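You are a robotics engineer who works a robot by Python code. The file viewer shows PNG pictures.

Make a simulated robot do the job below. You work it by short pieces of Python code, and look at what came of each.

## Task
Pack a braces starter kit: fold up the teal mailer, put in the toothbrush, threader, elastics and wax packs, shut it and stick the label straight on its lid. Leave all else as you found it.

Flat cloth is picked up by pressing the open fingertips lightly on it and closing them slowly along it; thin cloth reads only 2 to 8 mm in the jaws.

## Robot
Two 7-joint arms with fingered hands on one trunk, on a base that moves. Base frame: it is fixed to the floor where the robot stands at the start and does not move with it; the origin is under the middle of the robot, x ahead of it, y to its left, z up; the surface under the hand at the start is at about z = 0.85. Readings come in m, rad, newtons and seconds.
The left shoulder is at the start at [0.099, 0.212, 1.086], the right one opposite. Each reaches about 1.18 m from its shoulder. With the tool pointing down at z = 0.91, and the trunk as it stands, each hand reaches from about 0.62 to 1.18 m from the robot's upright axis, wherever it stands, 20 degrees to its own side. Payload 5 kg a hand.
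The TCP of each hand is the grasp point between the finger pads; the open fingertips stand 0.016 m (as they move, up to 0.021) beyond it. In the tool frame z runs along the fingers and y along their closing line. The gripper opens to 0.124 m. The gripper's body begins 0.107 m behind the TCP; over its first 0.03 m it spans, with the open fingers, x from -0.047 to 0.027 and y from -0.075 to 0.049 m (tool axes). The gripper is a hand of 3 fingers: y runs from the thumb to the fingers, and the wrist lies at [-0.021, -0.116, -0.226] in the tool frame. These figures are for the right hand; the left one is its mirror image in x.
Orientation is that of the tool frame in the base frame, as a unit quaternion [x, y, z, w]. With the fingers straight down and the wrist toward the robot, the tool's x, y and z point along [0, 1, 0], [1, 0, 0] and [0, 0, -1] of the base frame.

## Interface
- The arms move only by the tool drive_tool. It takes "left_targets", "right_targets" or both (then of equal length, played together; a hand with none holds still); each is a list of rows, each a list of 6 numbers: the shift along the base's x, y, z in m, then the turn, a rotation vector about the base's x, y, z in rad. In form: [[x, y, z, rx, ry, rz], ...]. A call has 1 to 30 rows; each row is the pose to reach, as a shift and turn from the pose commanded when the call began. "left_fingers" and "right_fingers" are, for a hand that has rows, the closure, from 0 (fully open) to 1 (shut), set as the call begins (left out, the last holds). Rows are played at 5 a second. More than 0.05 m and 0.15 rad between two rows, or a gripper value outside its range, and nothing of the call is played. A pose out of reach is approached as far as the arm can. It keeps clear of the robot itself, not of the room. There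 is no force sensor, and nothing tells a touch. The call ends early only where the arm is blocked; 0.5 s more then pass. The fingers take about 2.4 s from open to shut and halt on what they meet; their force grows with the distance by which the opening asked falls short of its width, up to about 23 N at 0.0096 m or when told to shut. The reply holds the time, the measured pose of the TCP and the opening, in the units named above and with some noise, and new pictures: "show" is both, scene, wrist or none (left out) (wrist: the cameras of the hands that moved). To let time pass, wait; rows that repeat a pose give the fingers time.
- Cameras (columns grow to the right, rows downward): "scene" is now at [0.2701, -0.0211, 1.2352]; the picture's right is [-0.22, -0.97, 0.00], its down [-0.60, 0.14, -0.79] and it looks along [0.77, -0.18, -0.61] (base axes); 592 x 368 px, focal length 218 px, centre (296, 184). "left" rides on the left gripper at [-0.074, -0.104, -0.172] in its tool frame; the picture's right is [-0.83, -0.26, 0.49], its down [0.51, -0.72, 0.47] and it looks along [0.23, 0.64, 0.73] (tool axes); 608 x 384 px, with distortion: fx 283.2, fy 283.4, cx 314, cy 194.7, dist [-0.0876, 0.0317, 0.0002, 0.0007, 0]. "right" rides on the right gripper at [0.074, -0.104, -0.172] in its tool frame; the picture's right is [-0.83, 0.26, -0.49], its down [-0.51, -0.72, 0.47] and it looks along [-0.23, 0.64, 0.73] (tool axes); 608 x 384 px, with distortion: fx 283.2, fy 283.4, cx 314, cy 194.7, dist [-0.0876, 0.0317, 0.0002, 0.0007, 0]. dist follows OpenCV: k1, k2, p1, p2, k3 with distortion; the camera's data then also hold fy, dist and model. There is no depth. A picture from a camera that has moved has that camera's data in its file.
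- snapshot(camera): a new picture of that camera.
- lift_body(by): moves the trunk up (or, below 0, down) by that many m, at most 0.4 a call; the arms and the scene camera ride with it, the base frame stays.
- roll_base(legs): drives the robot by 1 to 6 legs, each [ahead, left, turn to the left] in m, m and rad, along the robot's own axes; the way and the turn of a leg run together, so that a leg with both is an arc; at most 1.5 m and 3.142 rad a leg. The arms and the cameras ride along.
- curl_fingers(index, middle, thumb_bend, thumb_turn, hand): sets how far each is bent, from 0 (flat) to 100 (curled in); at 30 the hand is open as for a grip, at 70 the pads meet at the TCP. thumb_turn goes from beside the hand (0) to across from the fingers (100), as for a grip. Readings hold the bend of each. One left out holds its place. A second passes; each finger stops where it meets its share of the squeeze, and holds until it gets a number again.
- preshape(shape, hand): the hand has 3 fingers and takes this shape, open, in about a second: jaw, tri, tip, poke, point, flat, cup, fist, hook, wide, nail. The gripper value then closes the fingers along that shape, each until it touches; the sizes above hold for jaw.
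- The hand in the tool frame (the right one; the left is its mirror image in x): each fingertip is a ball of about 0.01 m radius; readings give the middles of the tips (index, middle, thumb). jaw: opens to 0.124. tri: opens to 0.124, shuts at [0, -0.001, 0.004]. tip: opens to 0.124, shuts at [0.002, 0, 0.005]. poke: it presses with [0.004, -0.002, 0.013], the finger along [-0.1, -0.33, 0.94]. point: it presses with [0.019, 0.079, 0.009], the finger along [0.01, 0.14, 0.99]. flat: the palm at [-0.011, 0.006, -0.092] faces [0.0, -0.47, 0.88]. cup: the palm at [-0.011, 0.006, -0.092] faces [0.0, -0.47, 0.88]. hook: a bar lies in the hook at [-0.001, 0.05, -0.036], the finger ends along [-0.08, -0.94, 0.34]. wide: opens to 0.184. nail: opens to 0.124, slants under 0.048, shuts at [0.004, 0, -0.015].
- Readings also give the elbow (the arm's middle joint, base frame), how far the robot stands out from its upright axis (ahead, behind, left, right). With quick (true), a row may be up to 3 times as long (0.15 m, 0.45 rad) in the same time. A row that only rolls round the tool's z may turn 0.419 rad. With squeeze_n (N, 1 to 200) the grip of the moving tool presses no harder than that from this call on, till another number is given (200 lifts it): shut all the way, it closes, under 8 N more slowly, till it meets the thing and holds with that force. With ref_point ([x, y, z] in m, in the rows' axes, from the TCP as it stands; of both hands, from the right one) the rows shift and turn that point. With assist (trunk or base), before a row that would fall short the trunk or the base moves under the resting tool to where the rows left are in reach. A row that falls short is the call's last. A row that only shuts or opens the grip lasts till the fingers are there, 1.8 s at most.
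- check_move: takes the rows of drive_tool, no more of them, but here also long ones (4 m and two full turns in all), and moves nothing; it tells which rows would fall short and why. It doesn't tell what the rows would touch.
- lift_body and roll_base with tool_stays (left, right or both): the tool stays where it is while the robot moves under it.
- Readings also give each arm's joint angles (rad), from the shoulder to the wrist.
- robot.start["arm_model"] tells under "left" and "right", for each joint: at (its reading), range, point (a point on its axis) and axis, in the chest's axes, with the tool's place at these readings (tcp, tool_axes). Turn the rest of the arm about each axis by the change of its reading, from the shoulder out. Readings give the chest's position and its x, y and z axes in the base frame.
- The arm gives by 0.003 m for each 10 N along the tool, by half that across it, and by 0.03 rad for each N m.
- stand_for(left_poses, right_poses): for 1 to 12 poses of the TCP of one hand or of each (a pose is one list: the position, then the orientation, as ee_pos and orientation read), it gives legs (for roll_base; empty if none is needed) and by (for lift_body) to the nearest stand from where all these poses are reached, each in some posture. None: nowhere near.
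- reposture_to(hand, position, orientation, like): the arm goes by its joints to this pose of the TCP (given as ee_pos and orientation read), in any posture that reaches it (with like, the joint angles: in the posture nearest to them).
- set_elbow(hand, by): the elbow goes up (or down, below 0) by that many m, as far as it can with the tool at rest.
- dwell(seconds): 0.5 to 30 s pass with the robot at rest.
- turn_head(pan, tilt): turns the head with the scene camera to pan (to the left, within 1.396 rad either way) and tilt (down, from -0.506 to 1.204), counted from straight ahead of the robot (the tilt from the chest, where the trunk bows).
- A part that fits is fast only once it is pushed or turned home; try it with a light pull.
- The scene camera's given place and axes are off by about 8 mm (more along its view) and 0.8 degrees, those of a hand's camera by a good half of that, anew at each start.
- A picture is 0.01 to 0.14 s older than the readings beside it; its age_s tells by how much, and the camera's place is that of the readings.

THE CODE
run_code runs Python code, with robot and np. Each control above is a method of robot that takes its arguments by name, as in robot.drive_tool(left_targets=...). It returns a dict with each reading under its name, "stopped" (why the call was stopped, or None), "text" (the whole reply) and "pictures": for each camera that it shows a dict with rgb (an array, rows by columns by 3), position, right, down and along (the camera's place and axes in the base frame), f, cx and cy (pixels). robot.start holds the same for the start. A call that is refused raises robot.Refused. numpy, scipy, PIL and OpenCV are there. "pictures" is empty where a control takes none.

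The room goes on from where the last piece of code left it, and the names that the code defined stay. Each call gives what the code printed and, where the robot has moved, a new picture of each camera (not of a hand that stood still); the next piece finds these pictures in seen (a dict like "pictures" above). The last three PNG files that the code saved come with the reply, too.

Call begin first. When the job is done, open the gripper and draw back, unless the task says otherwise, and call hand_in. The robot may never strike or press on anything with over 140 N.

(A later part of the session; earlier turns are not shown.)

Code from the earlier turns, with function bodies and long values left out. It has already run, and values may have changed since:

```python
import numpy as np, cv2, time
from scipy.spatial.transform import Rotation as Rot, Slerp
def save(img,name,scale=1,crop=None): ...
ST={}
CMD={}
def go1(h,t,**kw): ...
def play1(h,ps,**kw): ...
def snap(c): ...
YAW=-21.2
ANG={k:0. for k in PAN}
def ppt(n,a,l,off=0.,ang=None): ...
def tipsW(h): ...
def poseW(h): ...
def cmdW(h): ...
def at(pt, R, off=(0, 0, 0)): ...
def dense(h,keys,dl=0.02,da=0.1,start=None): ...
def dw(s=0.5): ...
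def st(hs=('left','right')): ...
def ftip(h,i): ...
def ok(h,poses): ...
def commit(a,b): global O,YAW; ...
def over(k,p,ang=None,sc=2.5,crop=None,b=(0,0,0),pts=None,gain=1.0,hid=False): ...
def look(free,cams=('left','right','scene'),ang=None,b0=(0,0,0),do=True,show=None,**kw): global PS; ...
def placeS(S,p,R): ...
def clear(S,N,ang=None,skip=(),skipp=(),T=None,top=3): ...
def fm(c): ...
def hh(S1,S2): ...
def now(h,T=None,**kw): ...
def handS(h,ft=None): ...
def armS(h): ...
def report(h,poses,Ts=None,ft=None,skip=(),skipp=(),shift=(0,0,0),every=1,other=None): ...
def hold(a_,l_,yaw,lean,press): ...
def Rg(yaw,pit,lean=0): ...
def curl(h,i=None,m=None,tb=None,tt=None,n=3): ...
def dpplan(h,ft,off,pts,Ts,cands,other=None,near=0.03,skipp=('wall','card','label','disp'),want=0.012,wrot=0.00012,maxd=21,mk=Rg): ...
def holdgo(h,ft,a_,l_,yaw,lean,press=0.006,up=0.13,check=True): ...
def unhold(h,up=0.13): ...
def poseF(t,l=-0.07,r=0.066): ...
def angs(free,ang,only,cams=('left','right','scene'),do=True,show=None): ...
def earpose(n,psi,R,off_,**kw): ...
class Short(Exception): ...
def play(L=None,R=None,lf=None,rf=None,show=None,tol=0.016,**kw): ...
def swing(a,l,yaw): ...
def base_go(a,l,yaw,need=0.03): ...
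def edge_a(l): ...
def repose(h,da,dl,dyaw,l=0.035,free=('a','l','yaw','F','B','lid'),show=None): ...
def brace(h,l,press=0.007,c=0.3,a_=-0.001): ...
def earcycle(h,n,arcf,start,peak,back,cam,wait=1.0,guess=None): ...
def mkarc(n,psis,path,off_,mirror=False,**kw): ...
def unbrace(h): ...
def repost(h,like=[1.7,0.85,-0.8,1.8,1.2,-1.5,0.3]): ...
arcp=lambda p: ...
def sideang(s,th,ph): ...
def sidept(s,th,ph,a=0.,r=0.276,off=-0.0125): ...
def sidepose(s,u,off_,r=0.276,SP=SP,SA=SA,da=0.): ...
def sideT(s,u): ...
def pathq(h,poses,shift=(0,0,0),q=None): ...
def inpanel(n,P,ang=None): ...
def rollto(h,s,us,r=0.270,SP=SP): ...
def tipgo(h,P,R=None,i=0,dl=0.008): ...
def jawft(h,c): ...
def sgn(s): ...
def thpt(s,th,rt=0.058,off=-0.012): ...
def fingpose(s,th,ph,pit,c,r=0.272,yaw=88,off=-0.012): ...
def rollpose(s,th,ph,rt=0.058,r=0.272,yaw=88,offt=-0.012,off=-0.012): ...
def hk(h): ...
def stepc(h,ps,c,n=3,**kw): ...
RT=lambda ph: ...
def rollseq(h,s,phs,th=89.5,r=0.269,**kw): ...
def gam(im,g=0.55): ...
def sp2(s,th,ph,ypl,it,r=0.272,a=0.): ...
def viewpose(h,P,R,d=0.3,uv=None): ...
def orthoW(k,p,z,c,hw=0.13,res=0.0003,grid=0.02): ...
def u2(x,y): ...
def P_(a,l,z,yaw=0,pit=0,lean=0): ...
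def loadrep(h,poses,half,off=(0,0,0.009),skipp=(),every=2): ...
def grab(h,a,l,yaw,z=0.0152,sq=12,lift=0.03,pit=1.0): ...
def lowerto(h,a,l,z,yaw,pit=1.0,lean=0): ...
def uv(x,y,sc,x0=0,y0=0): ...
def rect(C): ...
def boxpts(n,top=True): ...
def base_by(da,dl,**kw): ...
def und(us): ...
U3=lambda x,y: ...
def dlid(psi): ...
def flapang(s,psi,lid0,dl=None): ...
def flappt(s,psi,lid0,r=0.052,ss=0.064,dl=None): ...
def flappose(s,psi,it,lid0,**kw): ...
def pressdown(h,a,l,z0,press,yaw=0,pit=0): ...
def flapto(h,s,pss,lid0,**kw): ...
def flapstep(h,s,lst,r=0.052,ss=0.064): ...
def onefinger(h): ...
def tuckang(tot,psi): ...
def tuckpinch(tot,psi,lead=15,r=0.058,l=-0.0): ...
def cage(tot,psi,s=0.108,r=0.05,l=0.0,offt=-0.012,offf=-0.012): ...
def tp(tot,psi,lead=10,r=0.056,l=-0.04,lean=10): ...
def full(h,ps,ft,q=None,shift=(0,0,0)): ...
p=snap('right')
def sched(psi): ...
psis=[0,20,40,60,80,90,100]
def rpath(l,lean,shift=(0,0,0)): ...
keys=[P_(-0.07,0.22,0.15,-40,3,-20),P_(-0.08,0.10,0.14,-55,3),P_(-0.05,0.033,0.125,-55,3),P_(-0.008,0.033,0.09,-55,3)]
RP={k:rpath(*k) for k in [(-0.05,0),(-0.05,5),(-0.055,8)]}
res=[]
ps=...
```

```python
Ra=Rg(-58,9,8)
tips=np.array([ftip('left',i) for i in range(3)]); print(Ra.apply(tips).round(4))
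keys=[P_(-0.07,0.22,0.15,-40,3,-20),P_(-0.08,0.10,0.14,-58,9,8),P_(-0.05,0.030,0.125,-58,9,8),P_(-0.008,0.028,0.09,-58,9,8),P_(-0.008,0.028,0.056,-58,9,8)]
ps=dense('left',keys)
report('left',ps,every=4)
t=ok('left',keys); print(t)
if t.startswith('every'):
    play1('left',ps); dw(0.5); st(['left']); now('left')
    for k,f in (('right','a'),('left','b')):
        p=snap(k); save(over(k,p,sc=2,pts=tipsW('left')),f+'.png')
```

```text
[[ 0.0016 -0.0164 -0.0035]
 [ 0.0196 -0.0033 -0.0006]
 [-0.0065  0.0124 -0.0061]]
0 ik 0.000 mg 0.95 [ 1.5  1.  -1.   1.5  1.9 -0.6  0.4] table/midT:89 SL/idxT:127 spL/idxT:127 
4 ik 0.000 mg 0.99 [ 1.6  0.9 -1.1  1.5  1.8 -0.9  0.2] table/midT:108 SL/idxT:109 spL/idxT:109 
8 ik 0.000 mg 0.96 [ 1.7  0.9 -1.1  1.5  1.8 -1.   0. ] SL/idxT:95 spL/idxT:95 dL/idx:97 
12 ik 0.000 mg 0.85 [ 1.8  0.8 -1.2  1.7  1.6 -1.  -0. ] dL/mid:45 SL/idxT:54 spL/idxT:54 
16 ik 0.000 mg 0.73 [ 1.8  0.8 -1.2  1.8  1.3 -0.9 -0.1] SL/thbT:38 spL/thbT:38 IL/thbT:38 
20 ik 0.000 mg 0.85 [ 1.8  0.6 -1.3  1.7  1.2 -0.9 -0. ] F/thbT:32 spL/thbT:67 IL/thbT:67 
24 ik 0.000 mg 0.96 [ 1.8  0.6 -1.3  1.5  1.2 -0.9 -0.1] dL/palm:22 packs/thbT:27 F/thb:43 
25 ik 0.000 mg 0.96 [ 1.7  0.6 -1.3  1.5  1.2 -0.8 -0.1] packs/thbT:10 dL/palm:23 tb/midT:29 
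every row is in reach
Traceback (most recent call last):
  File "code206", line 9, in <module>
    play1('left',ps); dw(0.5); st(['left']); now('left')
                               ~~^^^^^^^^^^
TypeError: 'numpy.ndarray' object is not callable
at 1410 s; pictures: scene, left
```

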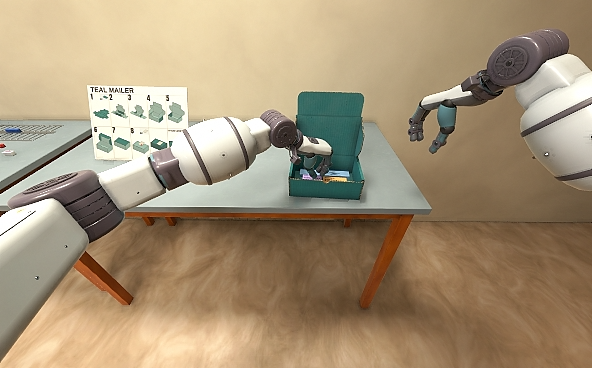

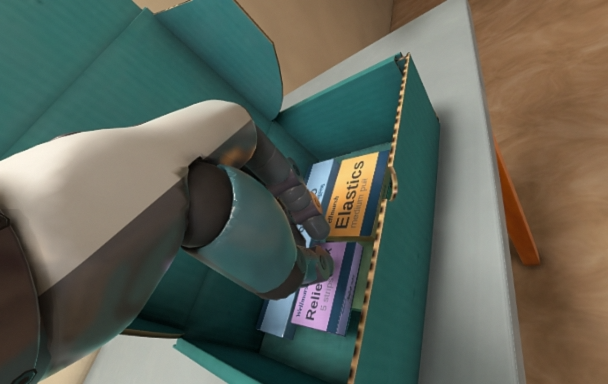

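```python
print(ST['left_fingertips'])
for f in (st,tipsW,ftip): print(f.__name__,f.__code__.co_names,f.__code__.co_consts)
def tips(h):
    v=ST[h+'_fingertips']
    if isinstance(v,dict): v=[v[k] for k in ('index','middle','thumb')]
    return np.array(v,float)
st(['left']); print([ftip('left',i).round(4) for i in range(3)]); now('left')
```

```text
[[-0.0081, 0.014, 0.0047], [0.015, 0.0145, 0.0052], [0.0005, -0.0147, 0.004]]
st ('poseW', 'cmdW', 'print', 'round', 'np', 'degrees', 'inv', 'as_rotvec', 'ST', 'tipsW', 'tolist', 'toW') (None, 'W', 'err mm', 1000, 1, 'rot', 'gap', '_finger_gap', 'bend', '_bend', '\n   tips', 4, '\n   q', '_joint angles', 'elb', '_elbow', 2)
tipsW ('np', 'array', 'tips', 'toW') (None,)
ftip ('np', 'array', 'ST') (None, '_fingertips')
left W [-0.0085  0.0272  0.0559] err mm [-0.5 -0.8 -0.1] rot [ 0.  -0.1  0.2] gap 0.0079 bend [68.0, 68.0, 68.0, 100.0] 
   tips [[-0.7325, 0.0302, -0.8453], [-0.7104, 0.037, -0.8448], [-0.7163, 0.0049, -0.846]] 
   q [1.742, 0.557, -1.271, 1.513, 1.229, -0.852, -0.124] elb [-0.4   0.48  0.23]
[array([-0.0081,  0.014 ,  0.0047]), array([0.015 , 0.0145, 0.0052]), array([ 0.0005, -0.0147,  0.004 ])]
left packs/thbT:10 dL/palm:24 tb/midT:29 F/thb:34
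at 1410 s; pictures: none, as the robot has not moved
```

```python
def tips(h):
    return np.array(ST[h+'_ee_pos'])+Rot.from_quat(ST[h+'_orientation']).apply(np.array(ST[h+'_fingertips'],float))
st(['left'])
for k,f in (('right','a'),('left','b')):
    p=snap(k); save(over(k,p,sc=2,pts=tipsW('left')),f+'.png')
report('right',dense('right',[P_(-0.03,-0.22,0.36,10,8,8),at(ppt('tuck',0.310+0.11,-0.055,0),Rg(0,12,8),(0,0,0.004)),tp(92,0,10,l=-0.055,lean=8)]),ft=jawft('right',0.65),every=3,other=np.vstack([placeS(handS('left')[0],*poseW('left')),armS('left')]))
```

```text
left W [-0.0085  0.0272  0.0559] err mm [-0.5 -0.8 -0.1] rot [ 0.  -0.1  0.2] gap 0.0079 bend [68.0, 68.0, 68.0, 100.0] 
   tips [[-0.0069, 0.0108, 0.0524], [0.0125, 0.023, 0.0552], [-0.015, 0.0395, 0.0497]] 
   q [1.742, 0.557, -1.271, 1.513, 1.229, -0.852, -0.124] elb [-0.4   0.48  0.23]
0 ik 0.000 mg 0.50 [ 1.6  0.8 -0.6  1.7  1.1 -1.5  0.2] dR/idxT:126 tuck/idx:140 lid/idx:142 hh 229
3 ik 0.000 mg 0.48 [ 1.7  0.8 -0.6  1.7  1.1 -1.5  0.3] tuck/idx:131 dR/idxT:133 lid/idxT:141 hh 236
6 ik 0.000 mg 0.46 [ 1.7  0.7 -0.6  1.6  1.1 -1.5  0.4] tuck/idxT:127 lid/idxT:154 dR/idxT:156 hh 256
9 ik 0.000 mg 0.47 [ 1.8  0.7 -0.6  1.6  1.  -1.5  0.5] tuck/idxT:93 lid/idxT:137 dR/idxT:144 hh 244
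12 ik 0.000 mg 0.49 [ 1.8  0.6 -0.7  1.6  0.9 -1.5  0.6] tuck/idxT:49 lid/idxT:113 dR/idxT:121 hh 209
15 ik 0.000 mg 0.51 [ 1.8  0.5 -0.7  1.5  0.8 -1.5  0.6] tuck/idxT:31 lid/midT:103 dR/midT:111 hh 182
18 ik 0.000 mg 0.54 [ 1.8  0.4 -0.8  1.5  0.7 -1.5  0.7] tuck/thbT:21 lid/thbT:80 dR/midT:102 hh 152
20 ik 0.000 mg 0.58 [ 1.8  0.4 -0.8  1.5  0.7 -1.4  0.7] tuck/idxT:19 lid/thbT:48 dR/midT:71 hh 121
at 1410 s; pictures: a.png, b.png
```

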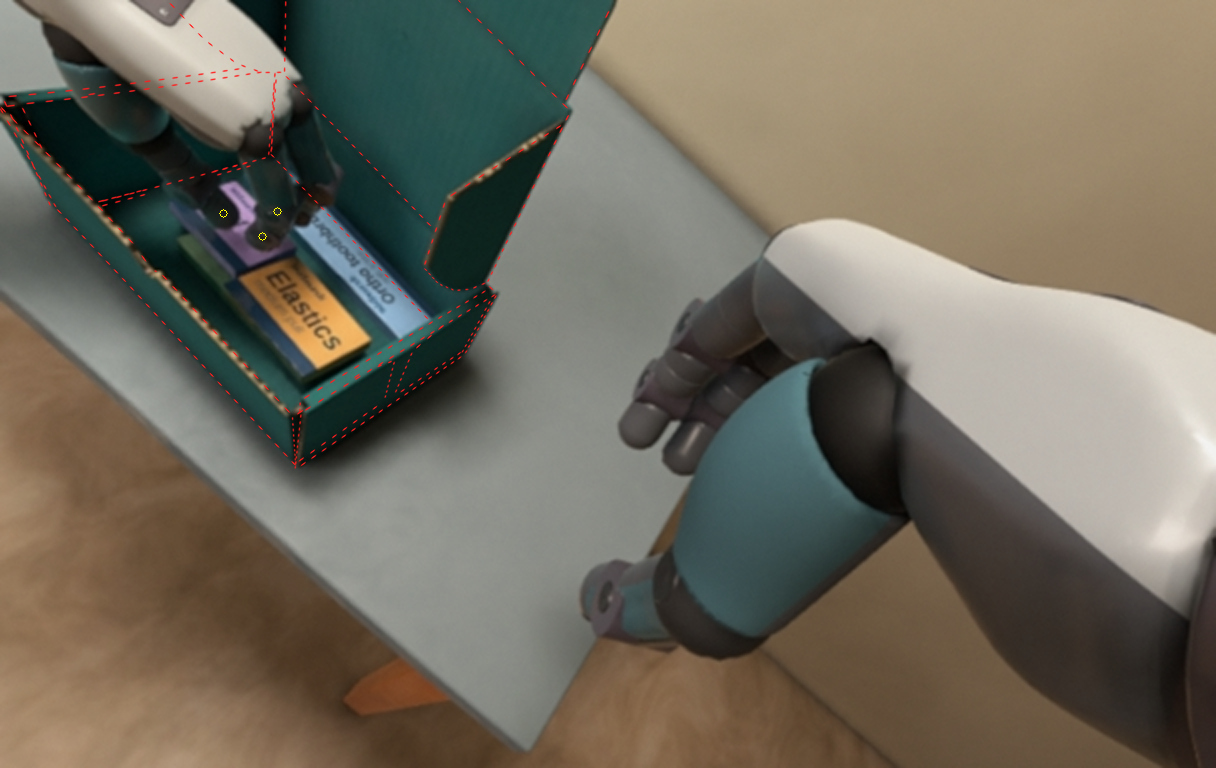

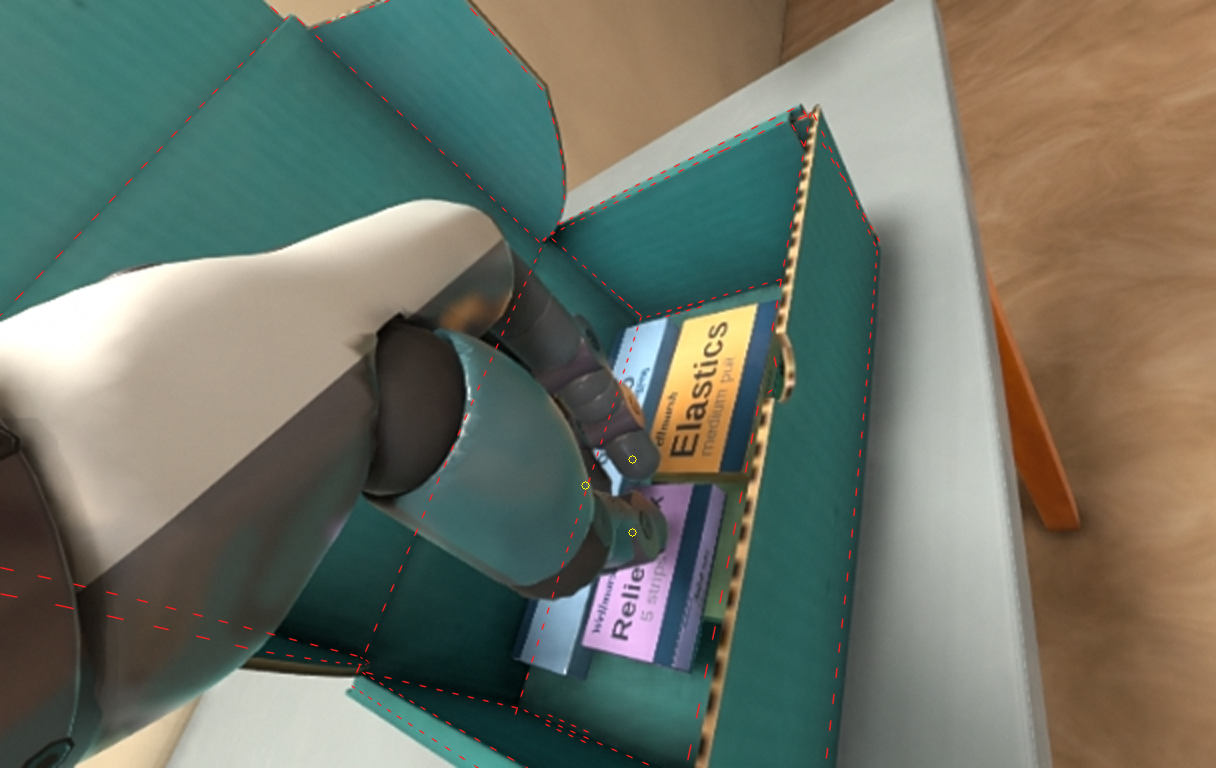

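```python
keys=[P_(-0.03,-0.22,0.36,10,8,8),at(ppt('tuck',0.310+0.11,-0.055,0),Rg(0,12,8),(0,0,0.004))]
print(ok('right',keys+[tp(92,0,10,l=-0.055,lean=8)]))
play1('right',dense('right',keys),rf=0.65); dw(0.5); st(['right'])
a_,b_=look(['a','l','yaw','B','lid','tuck','F'],show=('right','scene','left'),do=False,rngs=(6,4,3,2))
```

```text
every row is in reach
right W [ 0.0664 -0.0565  0.3489] err mm [-1.9 -0.9 -0.3] rot [-0.3  0.2 -0. ] gap 0.044 bend [56.0, 56.0, 56.0, 100.0] 
   tips [[0.0975, -0.0479, 0.352], [0.0994, -0.0705, 0.3491], [0.0359, -0.0558, 0.3381]] 
   q [1.848, 0.415, -0.763, 1.447, 0.712, -1.489, 0.686] elb [-0.36 -0.34  0.28]
edgefit {'a': -2.7, 'l': 0.3, 'yaw': 0.2, 'B': 89.1, 'lid': 2.3, 'tuck': 1.1, 'F': 85.7} n 741 med 0.29
at 1414 s; pictures: scene, right, a.png, b.png, c.png
```

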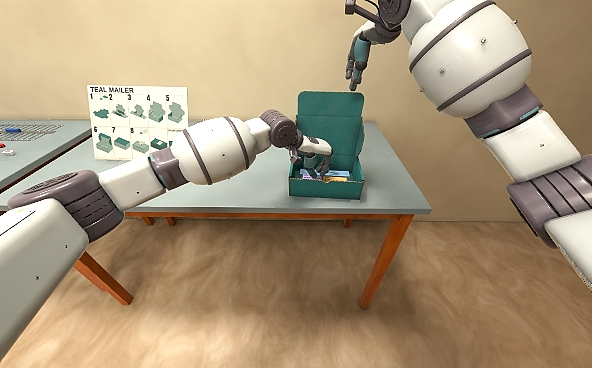

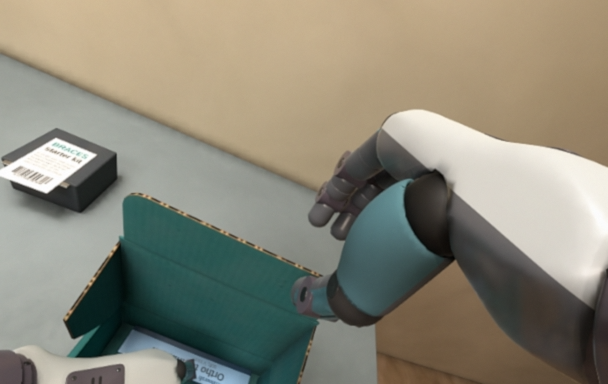

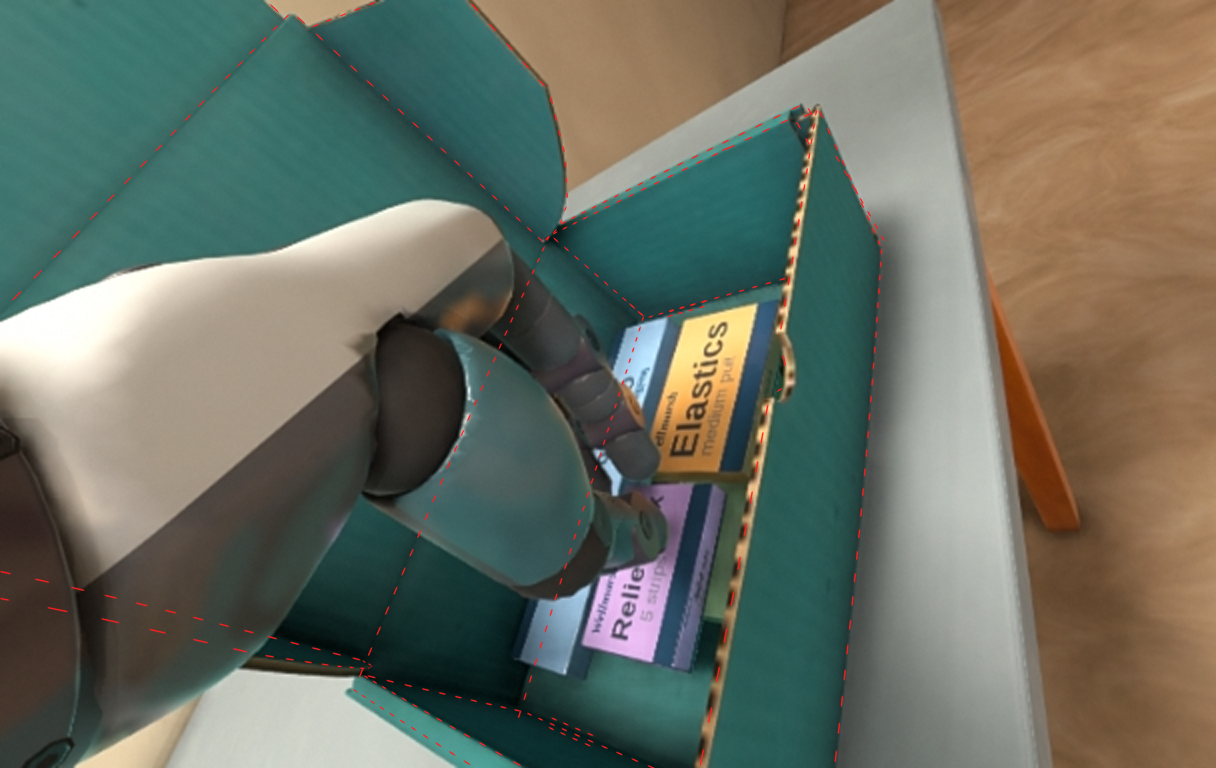

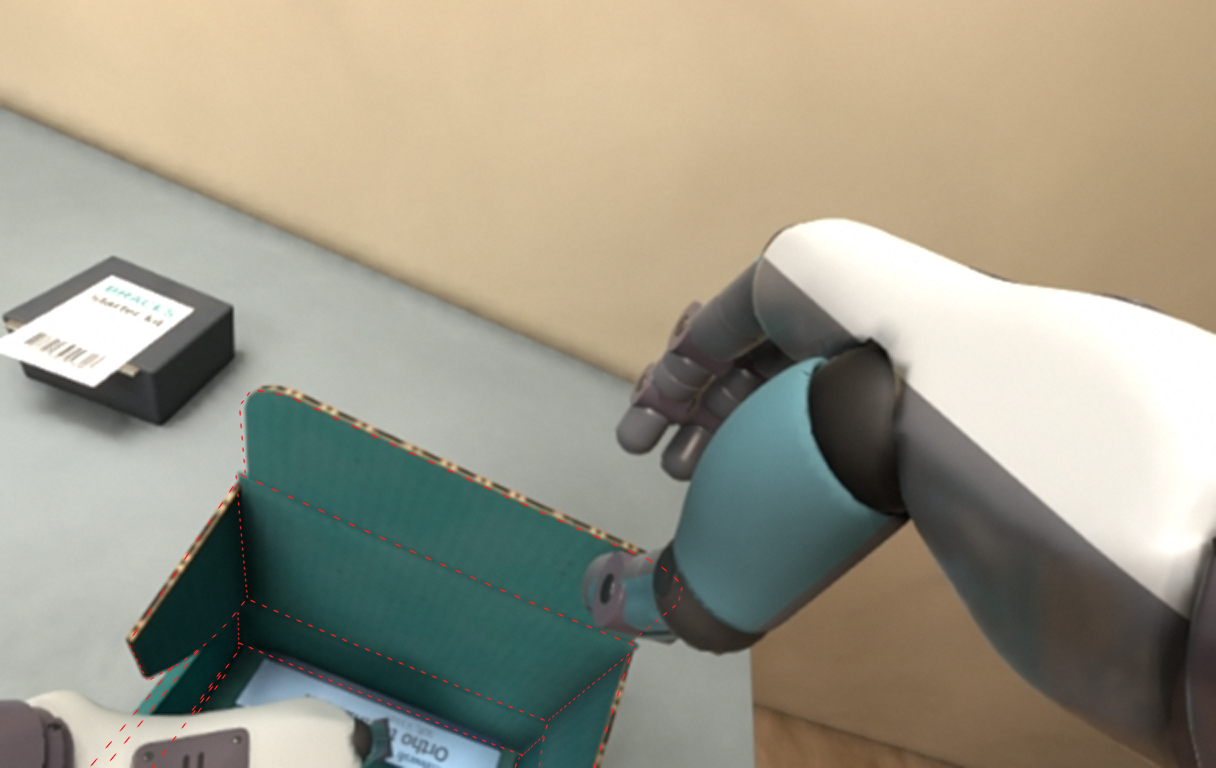

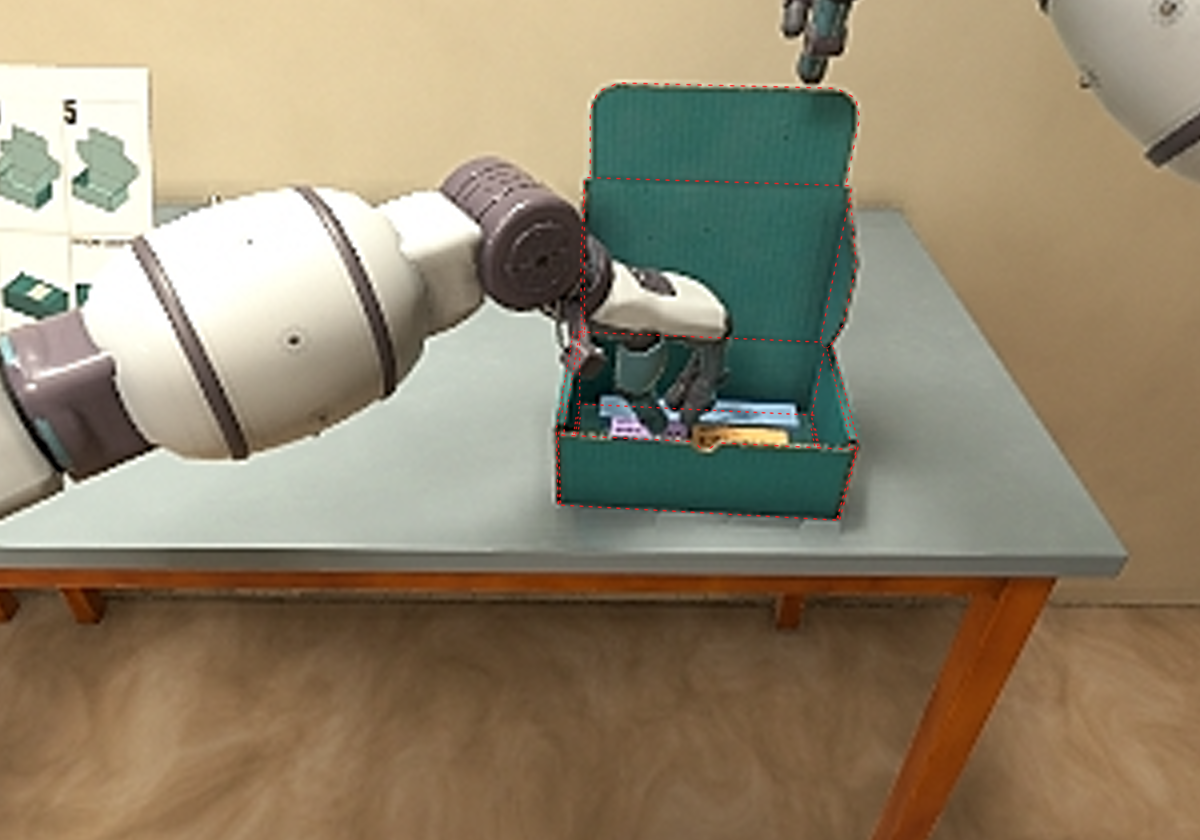

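```python
commit(a_,b_)
go1('left',P_(-0.005,0.030,0.050,-58,9,8),dl=0.005); e=poseW('left')[0]-cmdW('left')[0]
go1('left',P_(-0.005-e[0],0.030-e[1],0.039-e[2],-58,9,8),dl=0.003); dw(0.5); st(['left'])
TP=lambda tot,psi,lead: tp(tot,psi,lead,l=-0.055,lean=8)
go1('right',TP(91.5,1,10),dl=0.015); play1('right',[CMD['right']]*3,rf=1.0,squeeze_n=200); dw(0.6); st(['right'])
play1('right',dense('right',[TP(97,3,10),TP(96,15,10),TP(93,30,9)],dl=0.005,da=0.04)); dw(0.5); st()
a_,b_=look(['a','l','yaw','B','lid','tuck'],ang=dict(ANG,**tuckang(93,30)),show=('right','scene'),do=False,rngs=(8,5,3,2))
```

```text
O [ 0.6856 -0.2147  0.85  ] YAW -15.69 {'F': 85.7, 'B': 89.1, 'lid': 2.3, 'tuck': 1.1, 'eFL': 90.0, 'eBL': 90.0, 'SL': 90.0, 'spL': 90.0, 'IL': 90.0, 'dL': 92.5, 'eFR': 90.0, 'eBR': 90.0, 'SR': 90.0, 'spR': 90.0, 'IR': 90.0, 'dR': 91.0}
left W [-0.0056  0.0274  0.0458] err mm [-2.6 -2.   9.1] rot [ 0.1 -0.1 -0. ] gap 0.0084 bend [68.0, 68.0, 67.0, 100.0] 
   tips [[-0.004, 0.0111, 0.0422], [0.0155, 0.0231, 0.0451], [-0.0109, 0.039, 0.0406]] 
   q [1.737, 0.555, -1.286, 1.496, 1.23, -0.833, -0.134] elb [-0.39  0.48  0.23]
right W [ 0.0679 -0.0553  0.2933] err mm [-2.1  0.3 -2. ] rot [-0.1  0.  -0. ] gap 0.0 bend [71.0, 70.0, 70.0, 100.0] 
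   tips [[0.0762, -0.0466, 0.2927], [0.0769, -0.0698, 0.2882], [0.0587, -0.0549, 0.2879]] 
   q [1.761, 0.433, -0.771, 1.487, 0.668, -1.429, 0.703] elb [-0.37 -0.35  0.25]
left W [-0.0044  0.0286  0.0458] err mm [-1.4 -0.8  9.1] rot [ 0.  -0.2  0.1] gap 0.0088 bend [68.0, 68.0, 67.0, 100.0] 
   tips [[-0.0028, 0.0122, 0.0423], [0.0167, 0.0244, 0.0451], [-0.0114, 0.0402, 0.0403]] 
   q [1.735, 0.555, -1.285, 1.497, 1.23, -0.829, -0.134] elb [-0.39  0.47  0.23]
right W [ 0.034  -0.0545  0.289 ] err mm [-2.2  1.   3.8] rot [-0.  -0.1  0.2] gap 0.0 bend [70.0, 70.0, 70.0, 100.0] 
   tips [[0.0434, -0.0459, 0.2928], [0.0446, -0.0694, 0.2877], [0.0286, -0.0542, 0.2797]] 
   q [1.508, 0.572, -0.771, 1.859, 0.197, -1.093, 0.923] elb [-0.45 -0.41  0.16]
edgefit {'a': -1.7, 'l': -0.6, 'yaw': -0.3, 'B': 86.1, 'lid': 15.8, 'tuck': 7.5} n 623 med 0.25
at 1427 s; pictures: scene, right, left, b.png, c.png
```

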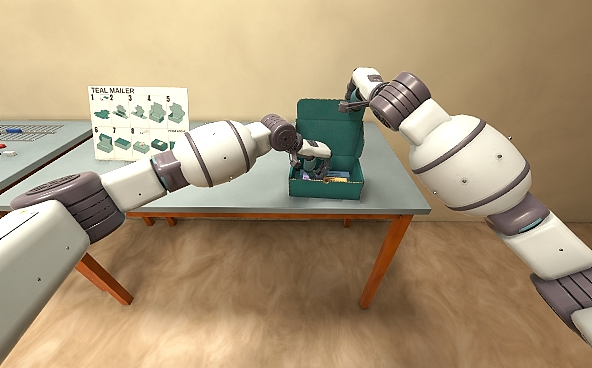

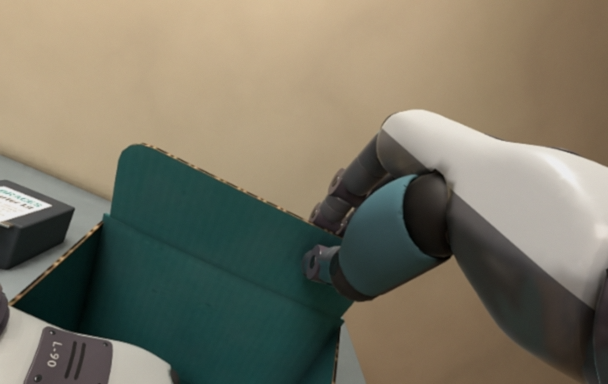

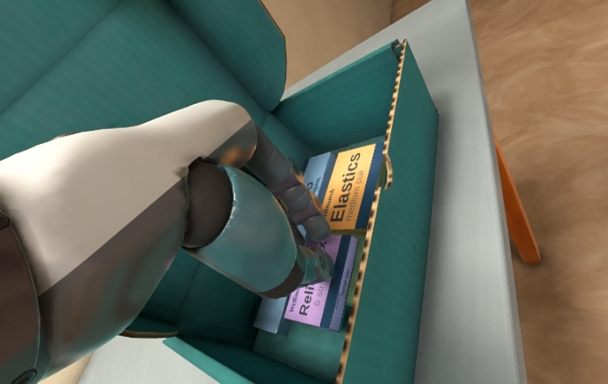

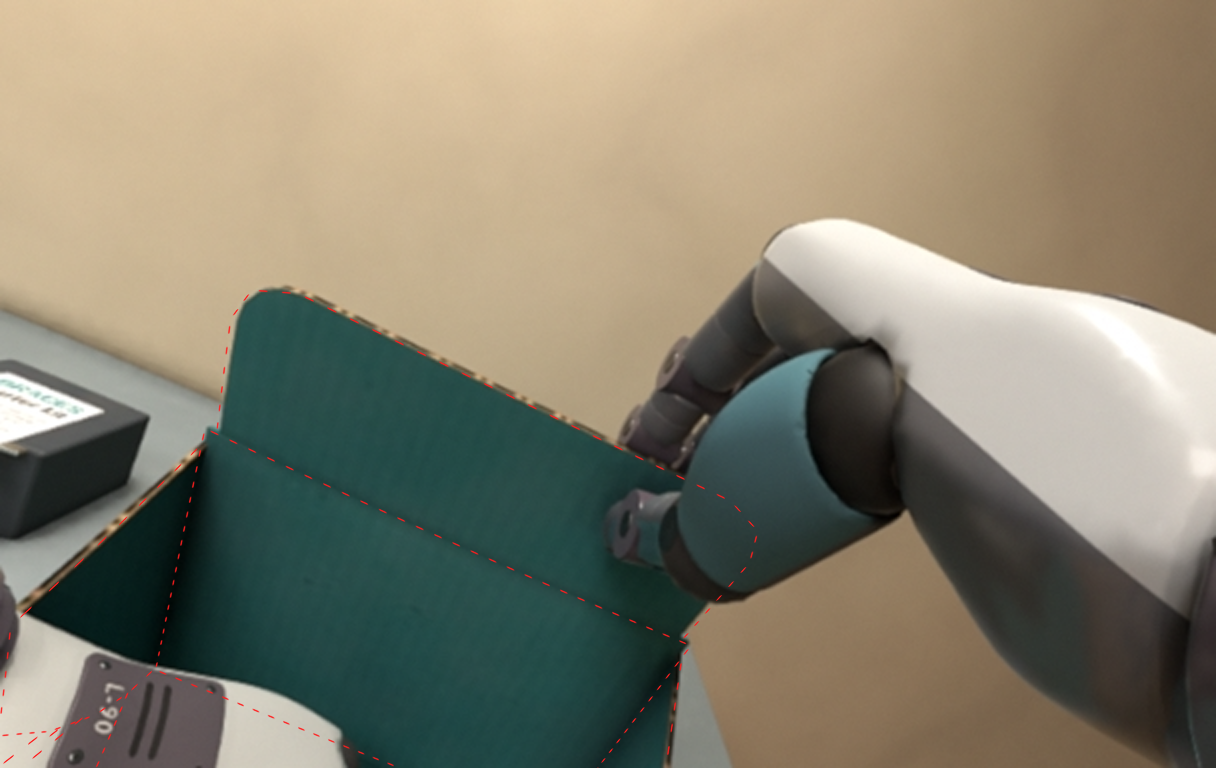

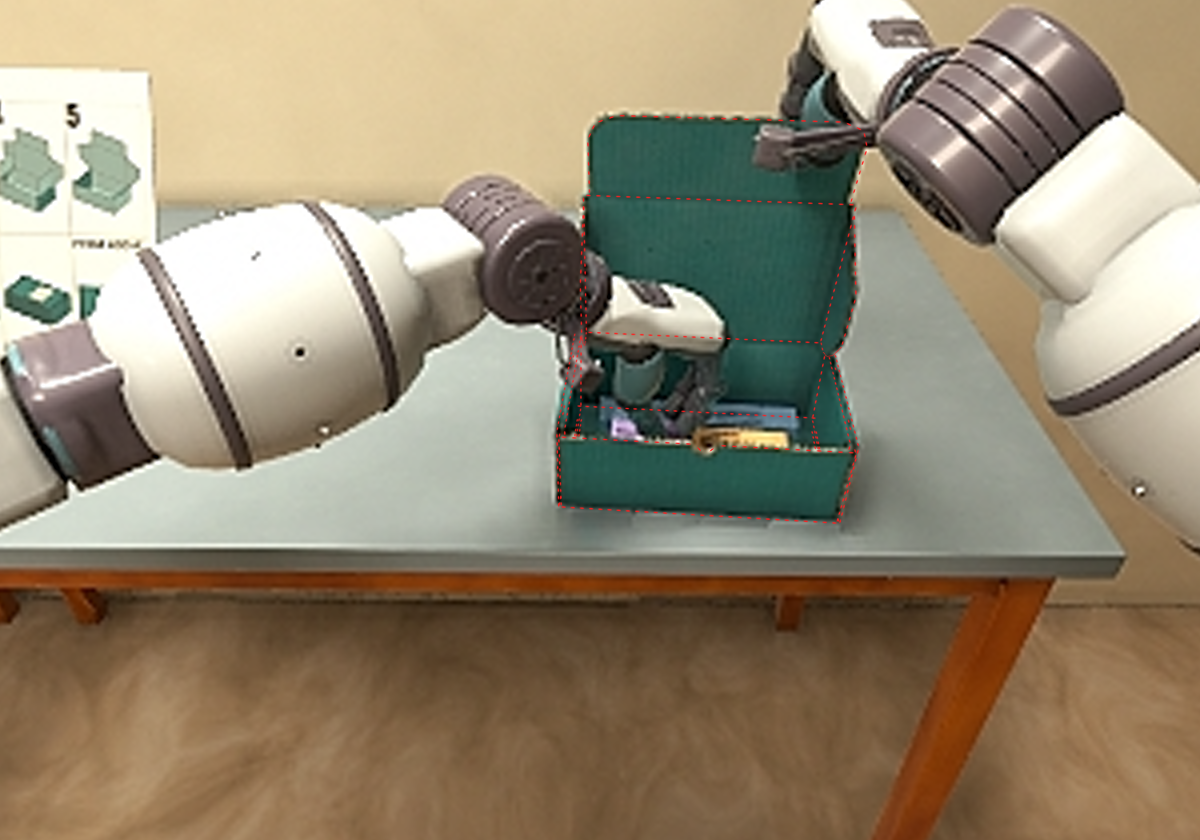

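```python
def off(ps,d): return (ps[0]+Rot.from_euler('z',np.radians(YAW)).apply(d),ps[1])
def tfit(tot,psi,show=('right','scene')):
    return look(['a','l','yaw','B','lid','tuck'],ang=dict(ANG,**tuckang(tot,psi)),show=show,do=False,rngs=(12,8,5,3,2))
play1('right',dense('right',[off(TP(92,33,5),(0,0,-0.004))],dl=0.002,da=0.03)); dw(0.6); st()
a_,b_=tfit(95,25)
```

```text
left W [-0.0046  0.0287  0.0461] err mm [-1.6 -0.7  9.4] rot [-0.1 -0.2 -0.1] gap 0.0076 bend [68.0, 68.0, 68.0, 100.0] 
   tips [[-0.003, 0.0123, 0.0426], [0.0165, 0.0243, 0.0454], [-0.0107, 0.0404, 0.0402]] 
   q [1.735, 0.555, -1.286, 1.496, 1.23, -0.829, -0.136] elb [-0.39  0.47  0.23]
right W [ 0.0329 -0.0549  0.2871] err mm [-4.4  0.7  6.8] rot [-0.3 -0.3 -0.1] gap 0.0004 bend [70.0, 70.0, 70.0, 100.0] 
   tips [[0.0425, -0.0453, 0.2907], [0.0428, -0.0681, 0.2869], [0.028, -0.0551, 0.2789]] 
   q [1.52, 0.569, -0.773, 1.848, 0.225, -1.117, 0.911] elb [-0.44 -0.41  0.16]
edgefit {'a': -1.7, 'l': -0.6, 'yaw': -0.3, 'B': 86.7, 'lid': 14.6, 'tuck': 8.2} n 620 med 0.25
at 1428 s; pictures: scene, b.png, c.png
```

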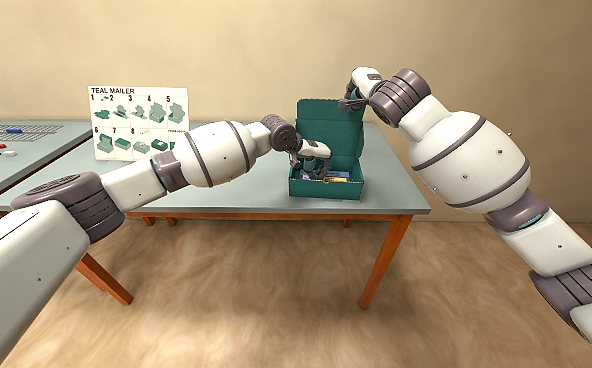

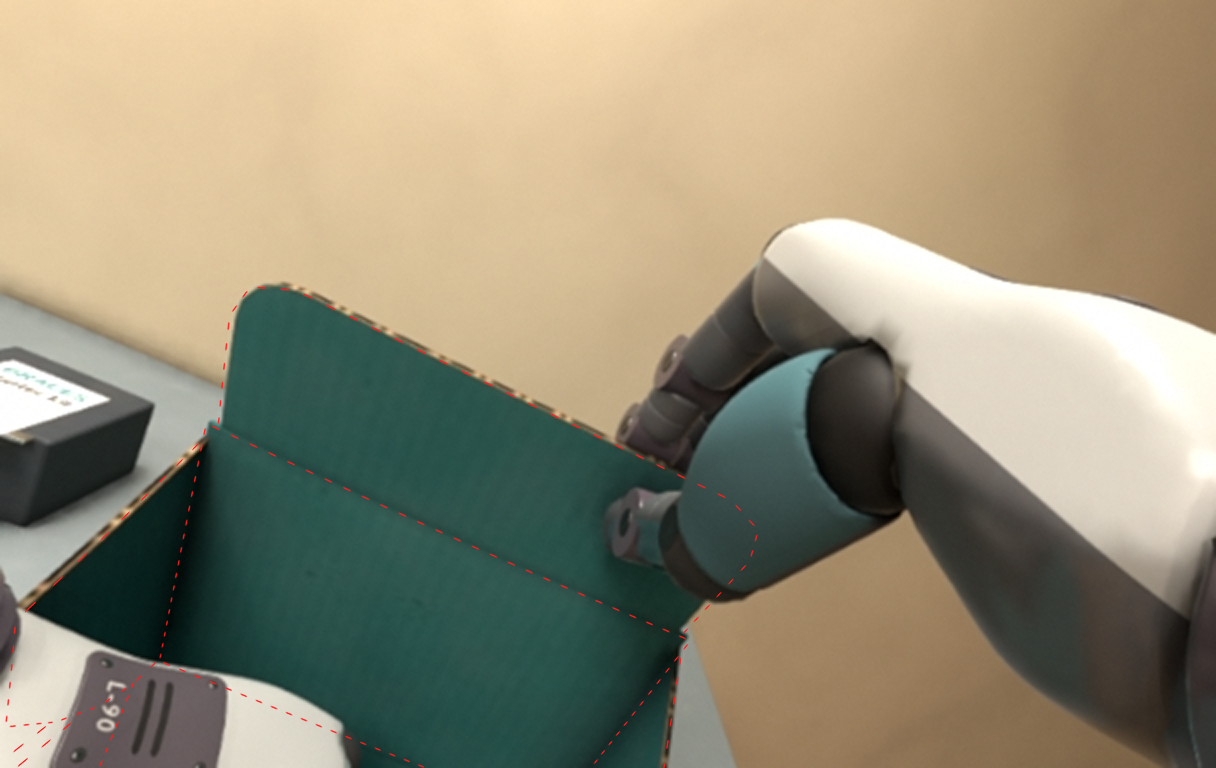

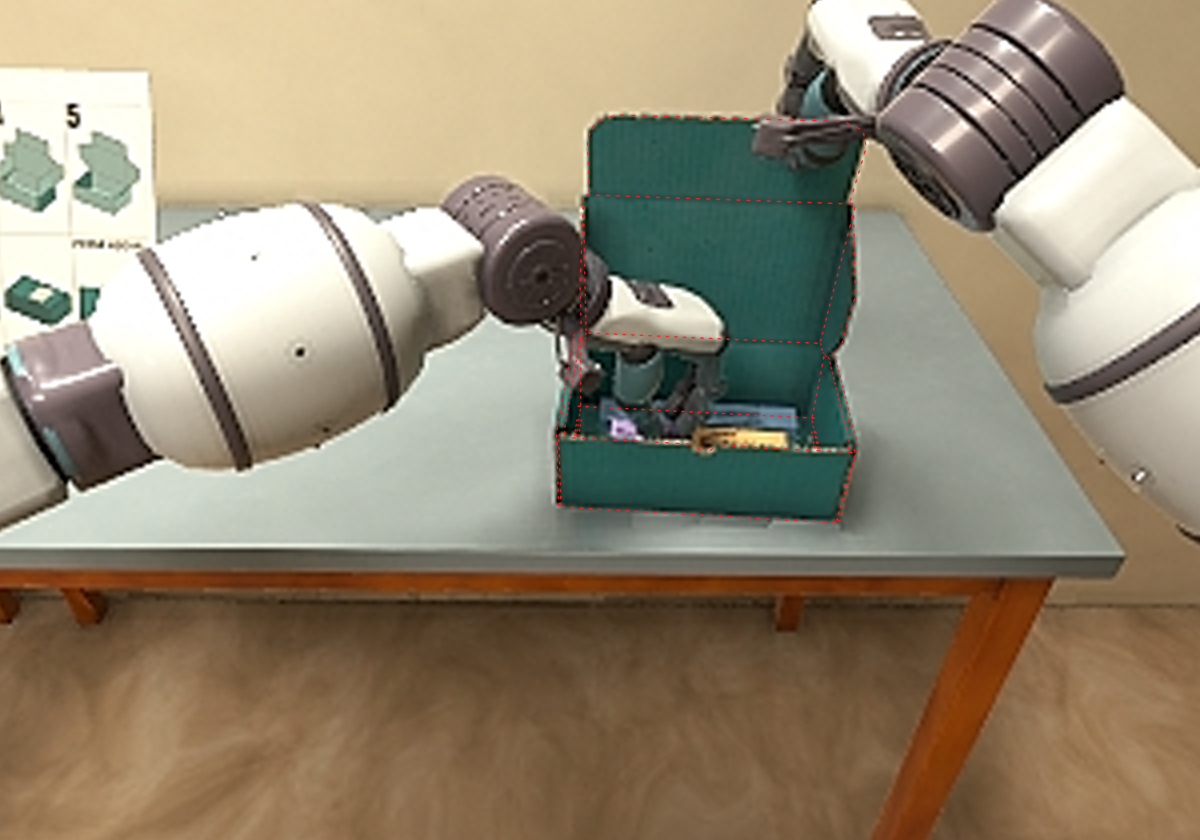

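```python
TP=lambda tot,psi,lead,r=0.053: tp(tot,psi,lead,r=r,l=-0.055,lean=8)
oth=lambda h:np.vstack([placeS(handS(h)[0],*poseW(h)),armS(h)])
keys=[TP(97,22,25),TP(94,32,29)]
report('right',keys,other=oth('left'),skipp=('tuck',)); print(ok('right',keys))
play1('right',dense('right',keys,dl=0.003,da=0.03)); dw(0.6); st()
a_,b_=tfit(95,30); print(hh(oth('left'),oth('right')))
```

```text
0 ik 0.000 mg 0.62 [ 1.4  0.6 -0.8  1.9 -0.1 -0.9  1. ] lid/midT:48 dR/midT:66 dL/idxT:158 hh 103
1 ik 0.000 mg 0.63 [ 1.3  0.5 -0.7  1.9 -0.4 -0.8  1.1] lid/thbT:43 dR/midT:64 dL/idxT:157 hh 73
every row is in reach
left W [-0.004   0.0289  0.0459] err mm [-1.  -0.5  9.2] rot [-0.  -0.3 -0.2] gap 0.0083 bend [68.0, 68.0, 67.0, 100.0] 
   tips [[-0.0025, 0.0125, 0.0424], [0.017, 0.0246, 0.0453], [-0.0115, 0.0406, 0.0408]] 
   q [1.737, 0.555, -1.286, 1.497, 1.23, -0.831, -0.136] elb [-0.39  0.48  0.23]
right W [ 0.0302 -0.0555  0.2821] err mm [-1.8  0.1  2.4] rot [-0.1  0.4  0.1] gap 0.0 bend [70.0, 70.0, 70.0, 100.0] 
   tips [[0.0377, -0.0465, 0.29], [0.0393, -0.0687, 0.286], [0.0288, -0.0544, 0.2717]] 
   q [1.279, 0.541, -0.7, 1.892, -0.367, -0.771, 1.129] elb [-0.49 -0.4   0.08]
edgefit {'a': -1.3, 'l': -0.2, 'yaw': -0.0, 'B': 85.0, 'lid': 13.7, 'tuck': 27.7} n 589 med 0.26
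0.07677221713501506
at 1433 s; pictures: scene, right, b.png, c.png
```

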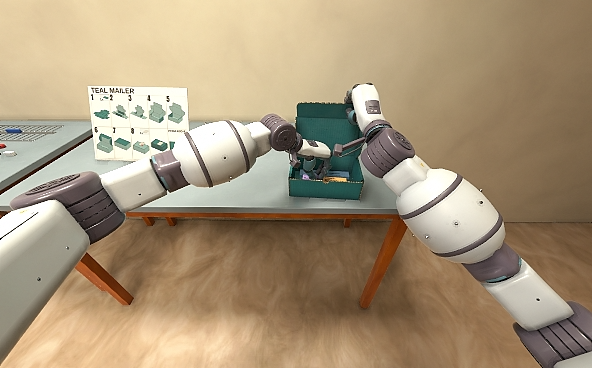

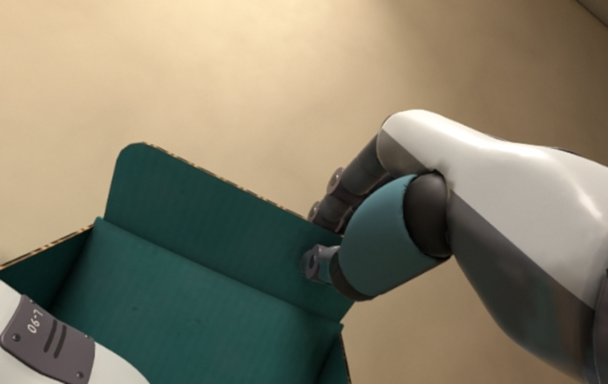

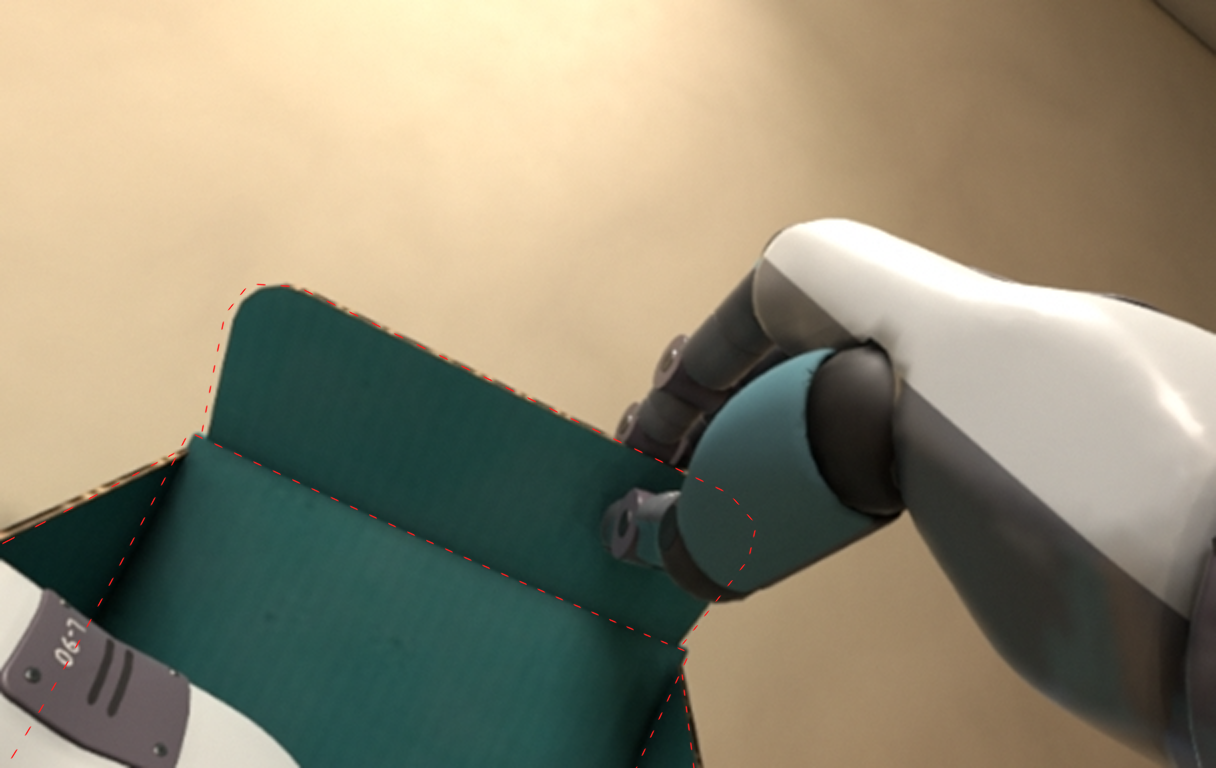

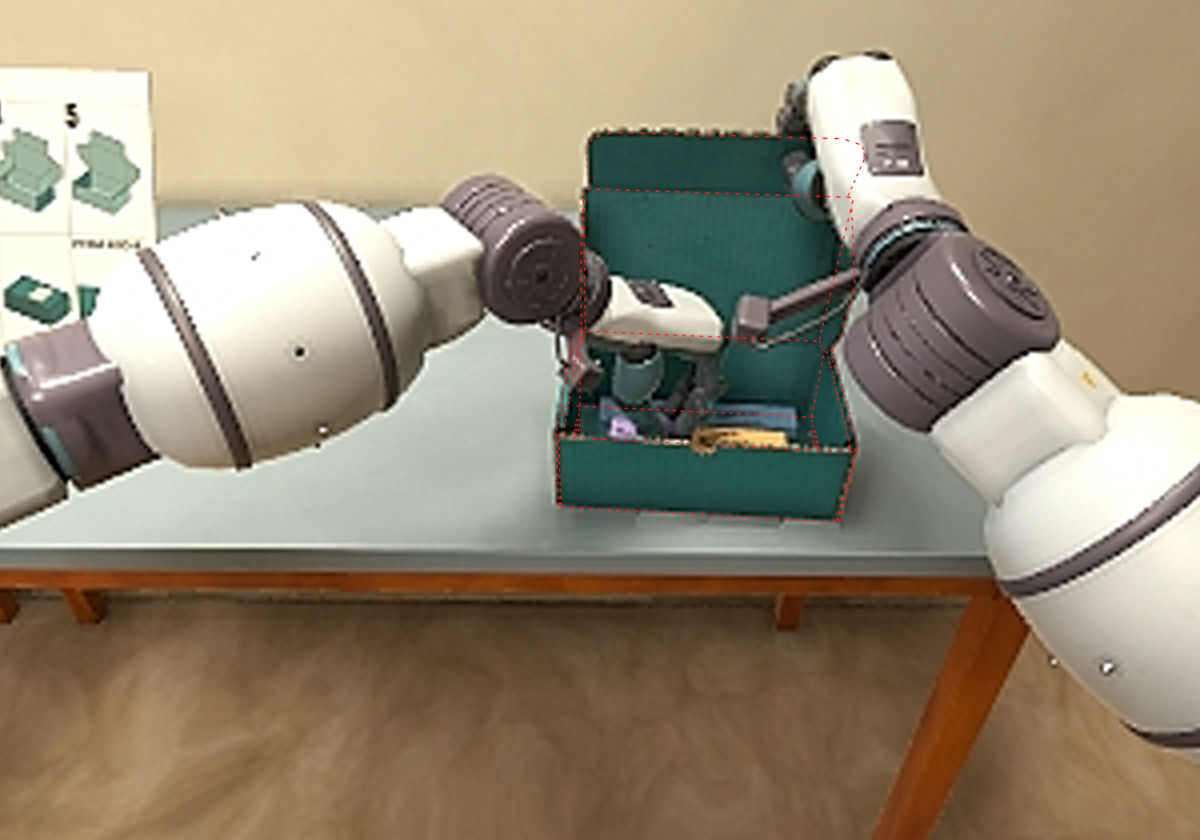

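```python
keys=[TP(92,50,26),TP(89,70,16),TP(87,85,6),TP(86,98,-4)]
report('right',keys,other=oth('left'),skipp=('tuck',)); print(ok('right',keys))
play1('right',dense('right',keys[:2],dl=0.004,da=0.04)); dw(0.6); st()
a_,b_=tfit(91,68); print(hh(oth('left'),oth('right'))); now('right',skipp=('tuck',))
```

```text
0 ik 0.000 mg 0.68 [ 1.1  0.4 -0.6  1.8 -0.9 -0.5  1.3] lid/thbT:40 dR/midT:59 F/wrist:123 hh 54
1 ik 0.000 mg 0.67 [ 1.   0.3 -0.4  1.8 -1.3 -0.3  1.6] lid/thbT:34 dR/thb:48 F/wrist:88 hh 58
2 ik 0.000 mg 0.63 [ 1.   0.2 -0.4  1.7 -1.7 -0.3  2. ] lid/midT:29 dR/thb:40 F/wrist:68 hh 66
3 ik 0.000 mg 0.69 [ 1.   0.3 -0.4  1.7 -1.8 -0.4  2.1] lid/midT:24 dR/midT:35 F/wrist:53 hh 58
every row is in reach
left W [-0.0043  0.0287  0.0461] err mm [-1.3 -0.7  9.4] rot [-0.  -0.3 -0.2] gap 0.0075 bend [68.0, 68.0, 68.0, 100.0] 
   tips [[-0.0028, 0.0123, 0.0426], [0.0168, 0.0244, 0.0455], [-0.0111, 0.0399, 0.0406]] 
   q [1.737, 0.555, -1.285, 1.497, 1.23, -0.829, -0.136] elb [-0.39  0.47  0.23]
right W [ 0.0242 -0.0536  0.2602] err mm [-2.2  2.   5.4] rot [-0.2 -0.1 -0. ] gap 0.0003 bend [70.0, 70.0, 70.0, 100.0] 
   tips [[0.0274, -0.0459, 0.2691], [0.0323, -0.0666, 0.2672], [0.0266, -0.0526, 0.25]] 
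   q [1.009, 0.307, -0.442, 1.782, -1.286, -0.36, 1.618] elb [-0.56 -0.3  -0.03]
edgefit {'a': -1.0, 'l': -0.3, 'yaw': 0.2, 'B': 89.5, 'lid': -0.0, 'tuck': 66.4} n 496 med 0.29
0.05476065944007704
right lid/thbT:37 dR/thb:54 F/wrist:94 SR/wrist:96
at 1436 s; pictures: scene, right, b.png, c.png
```

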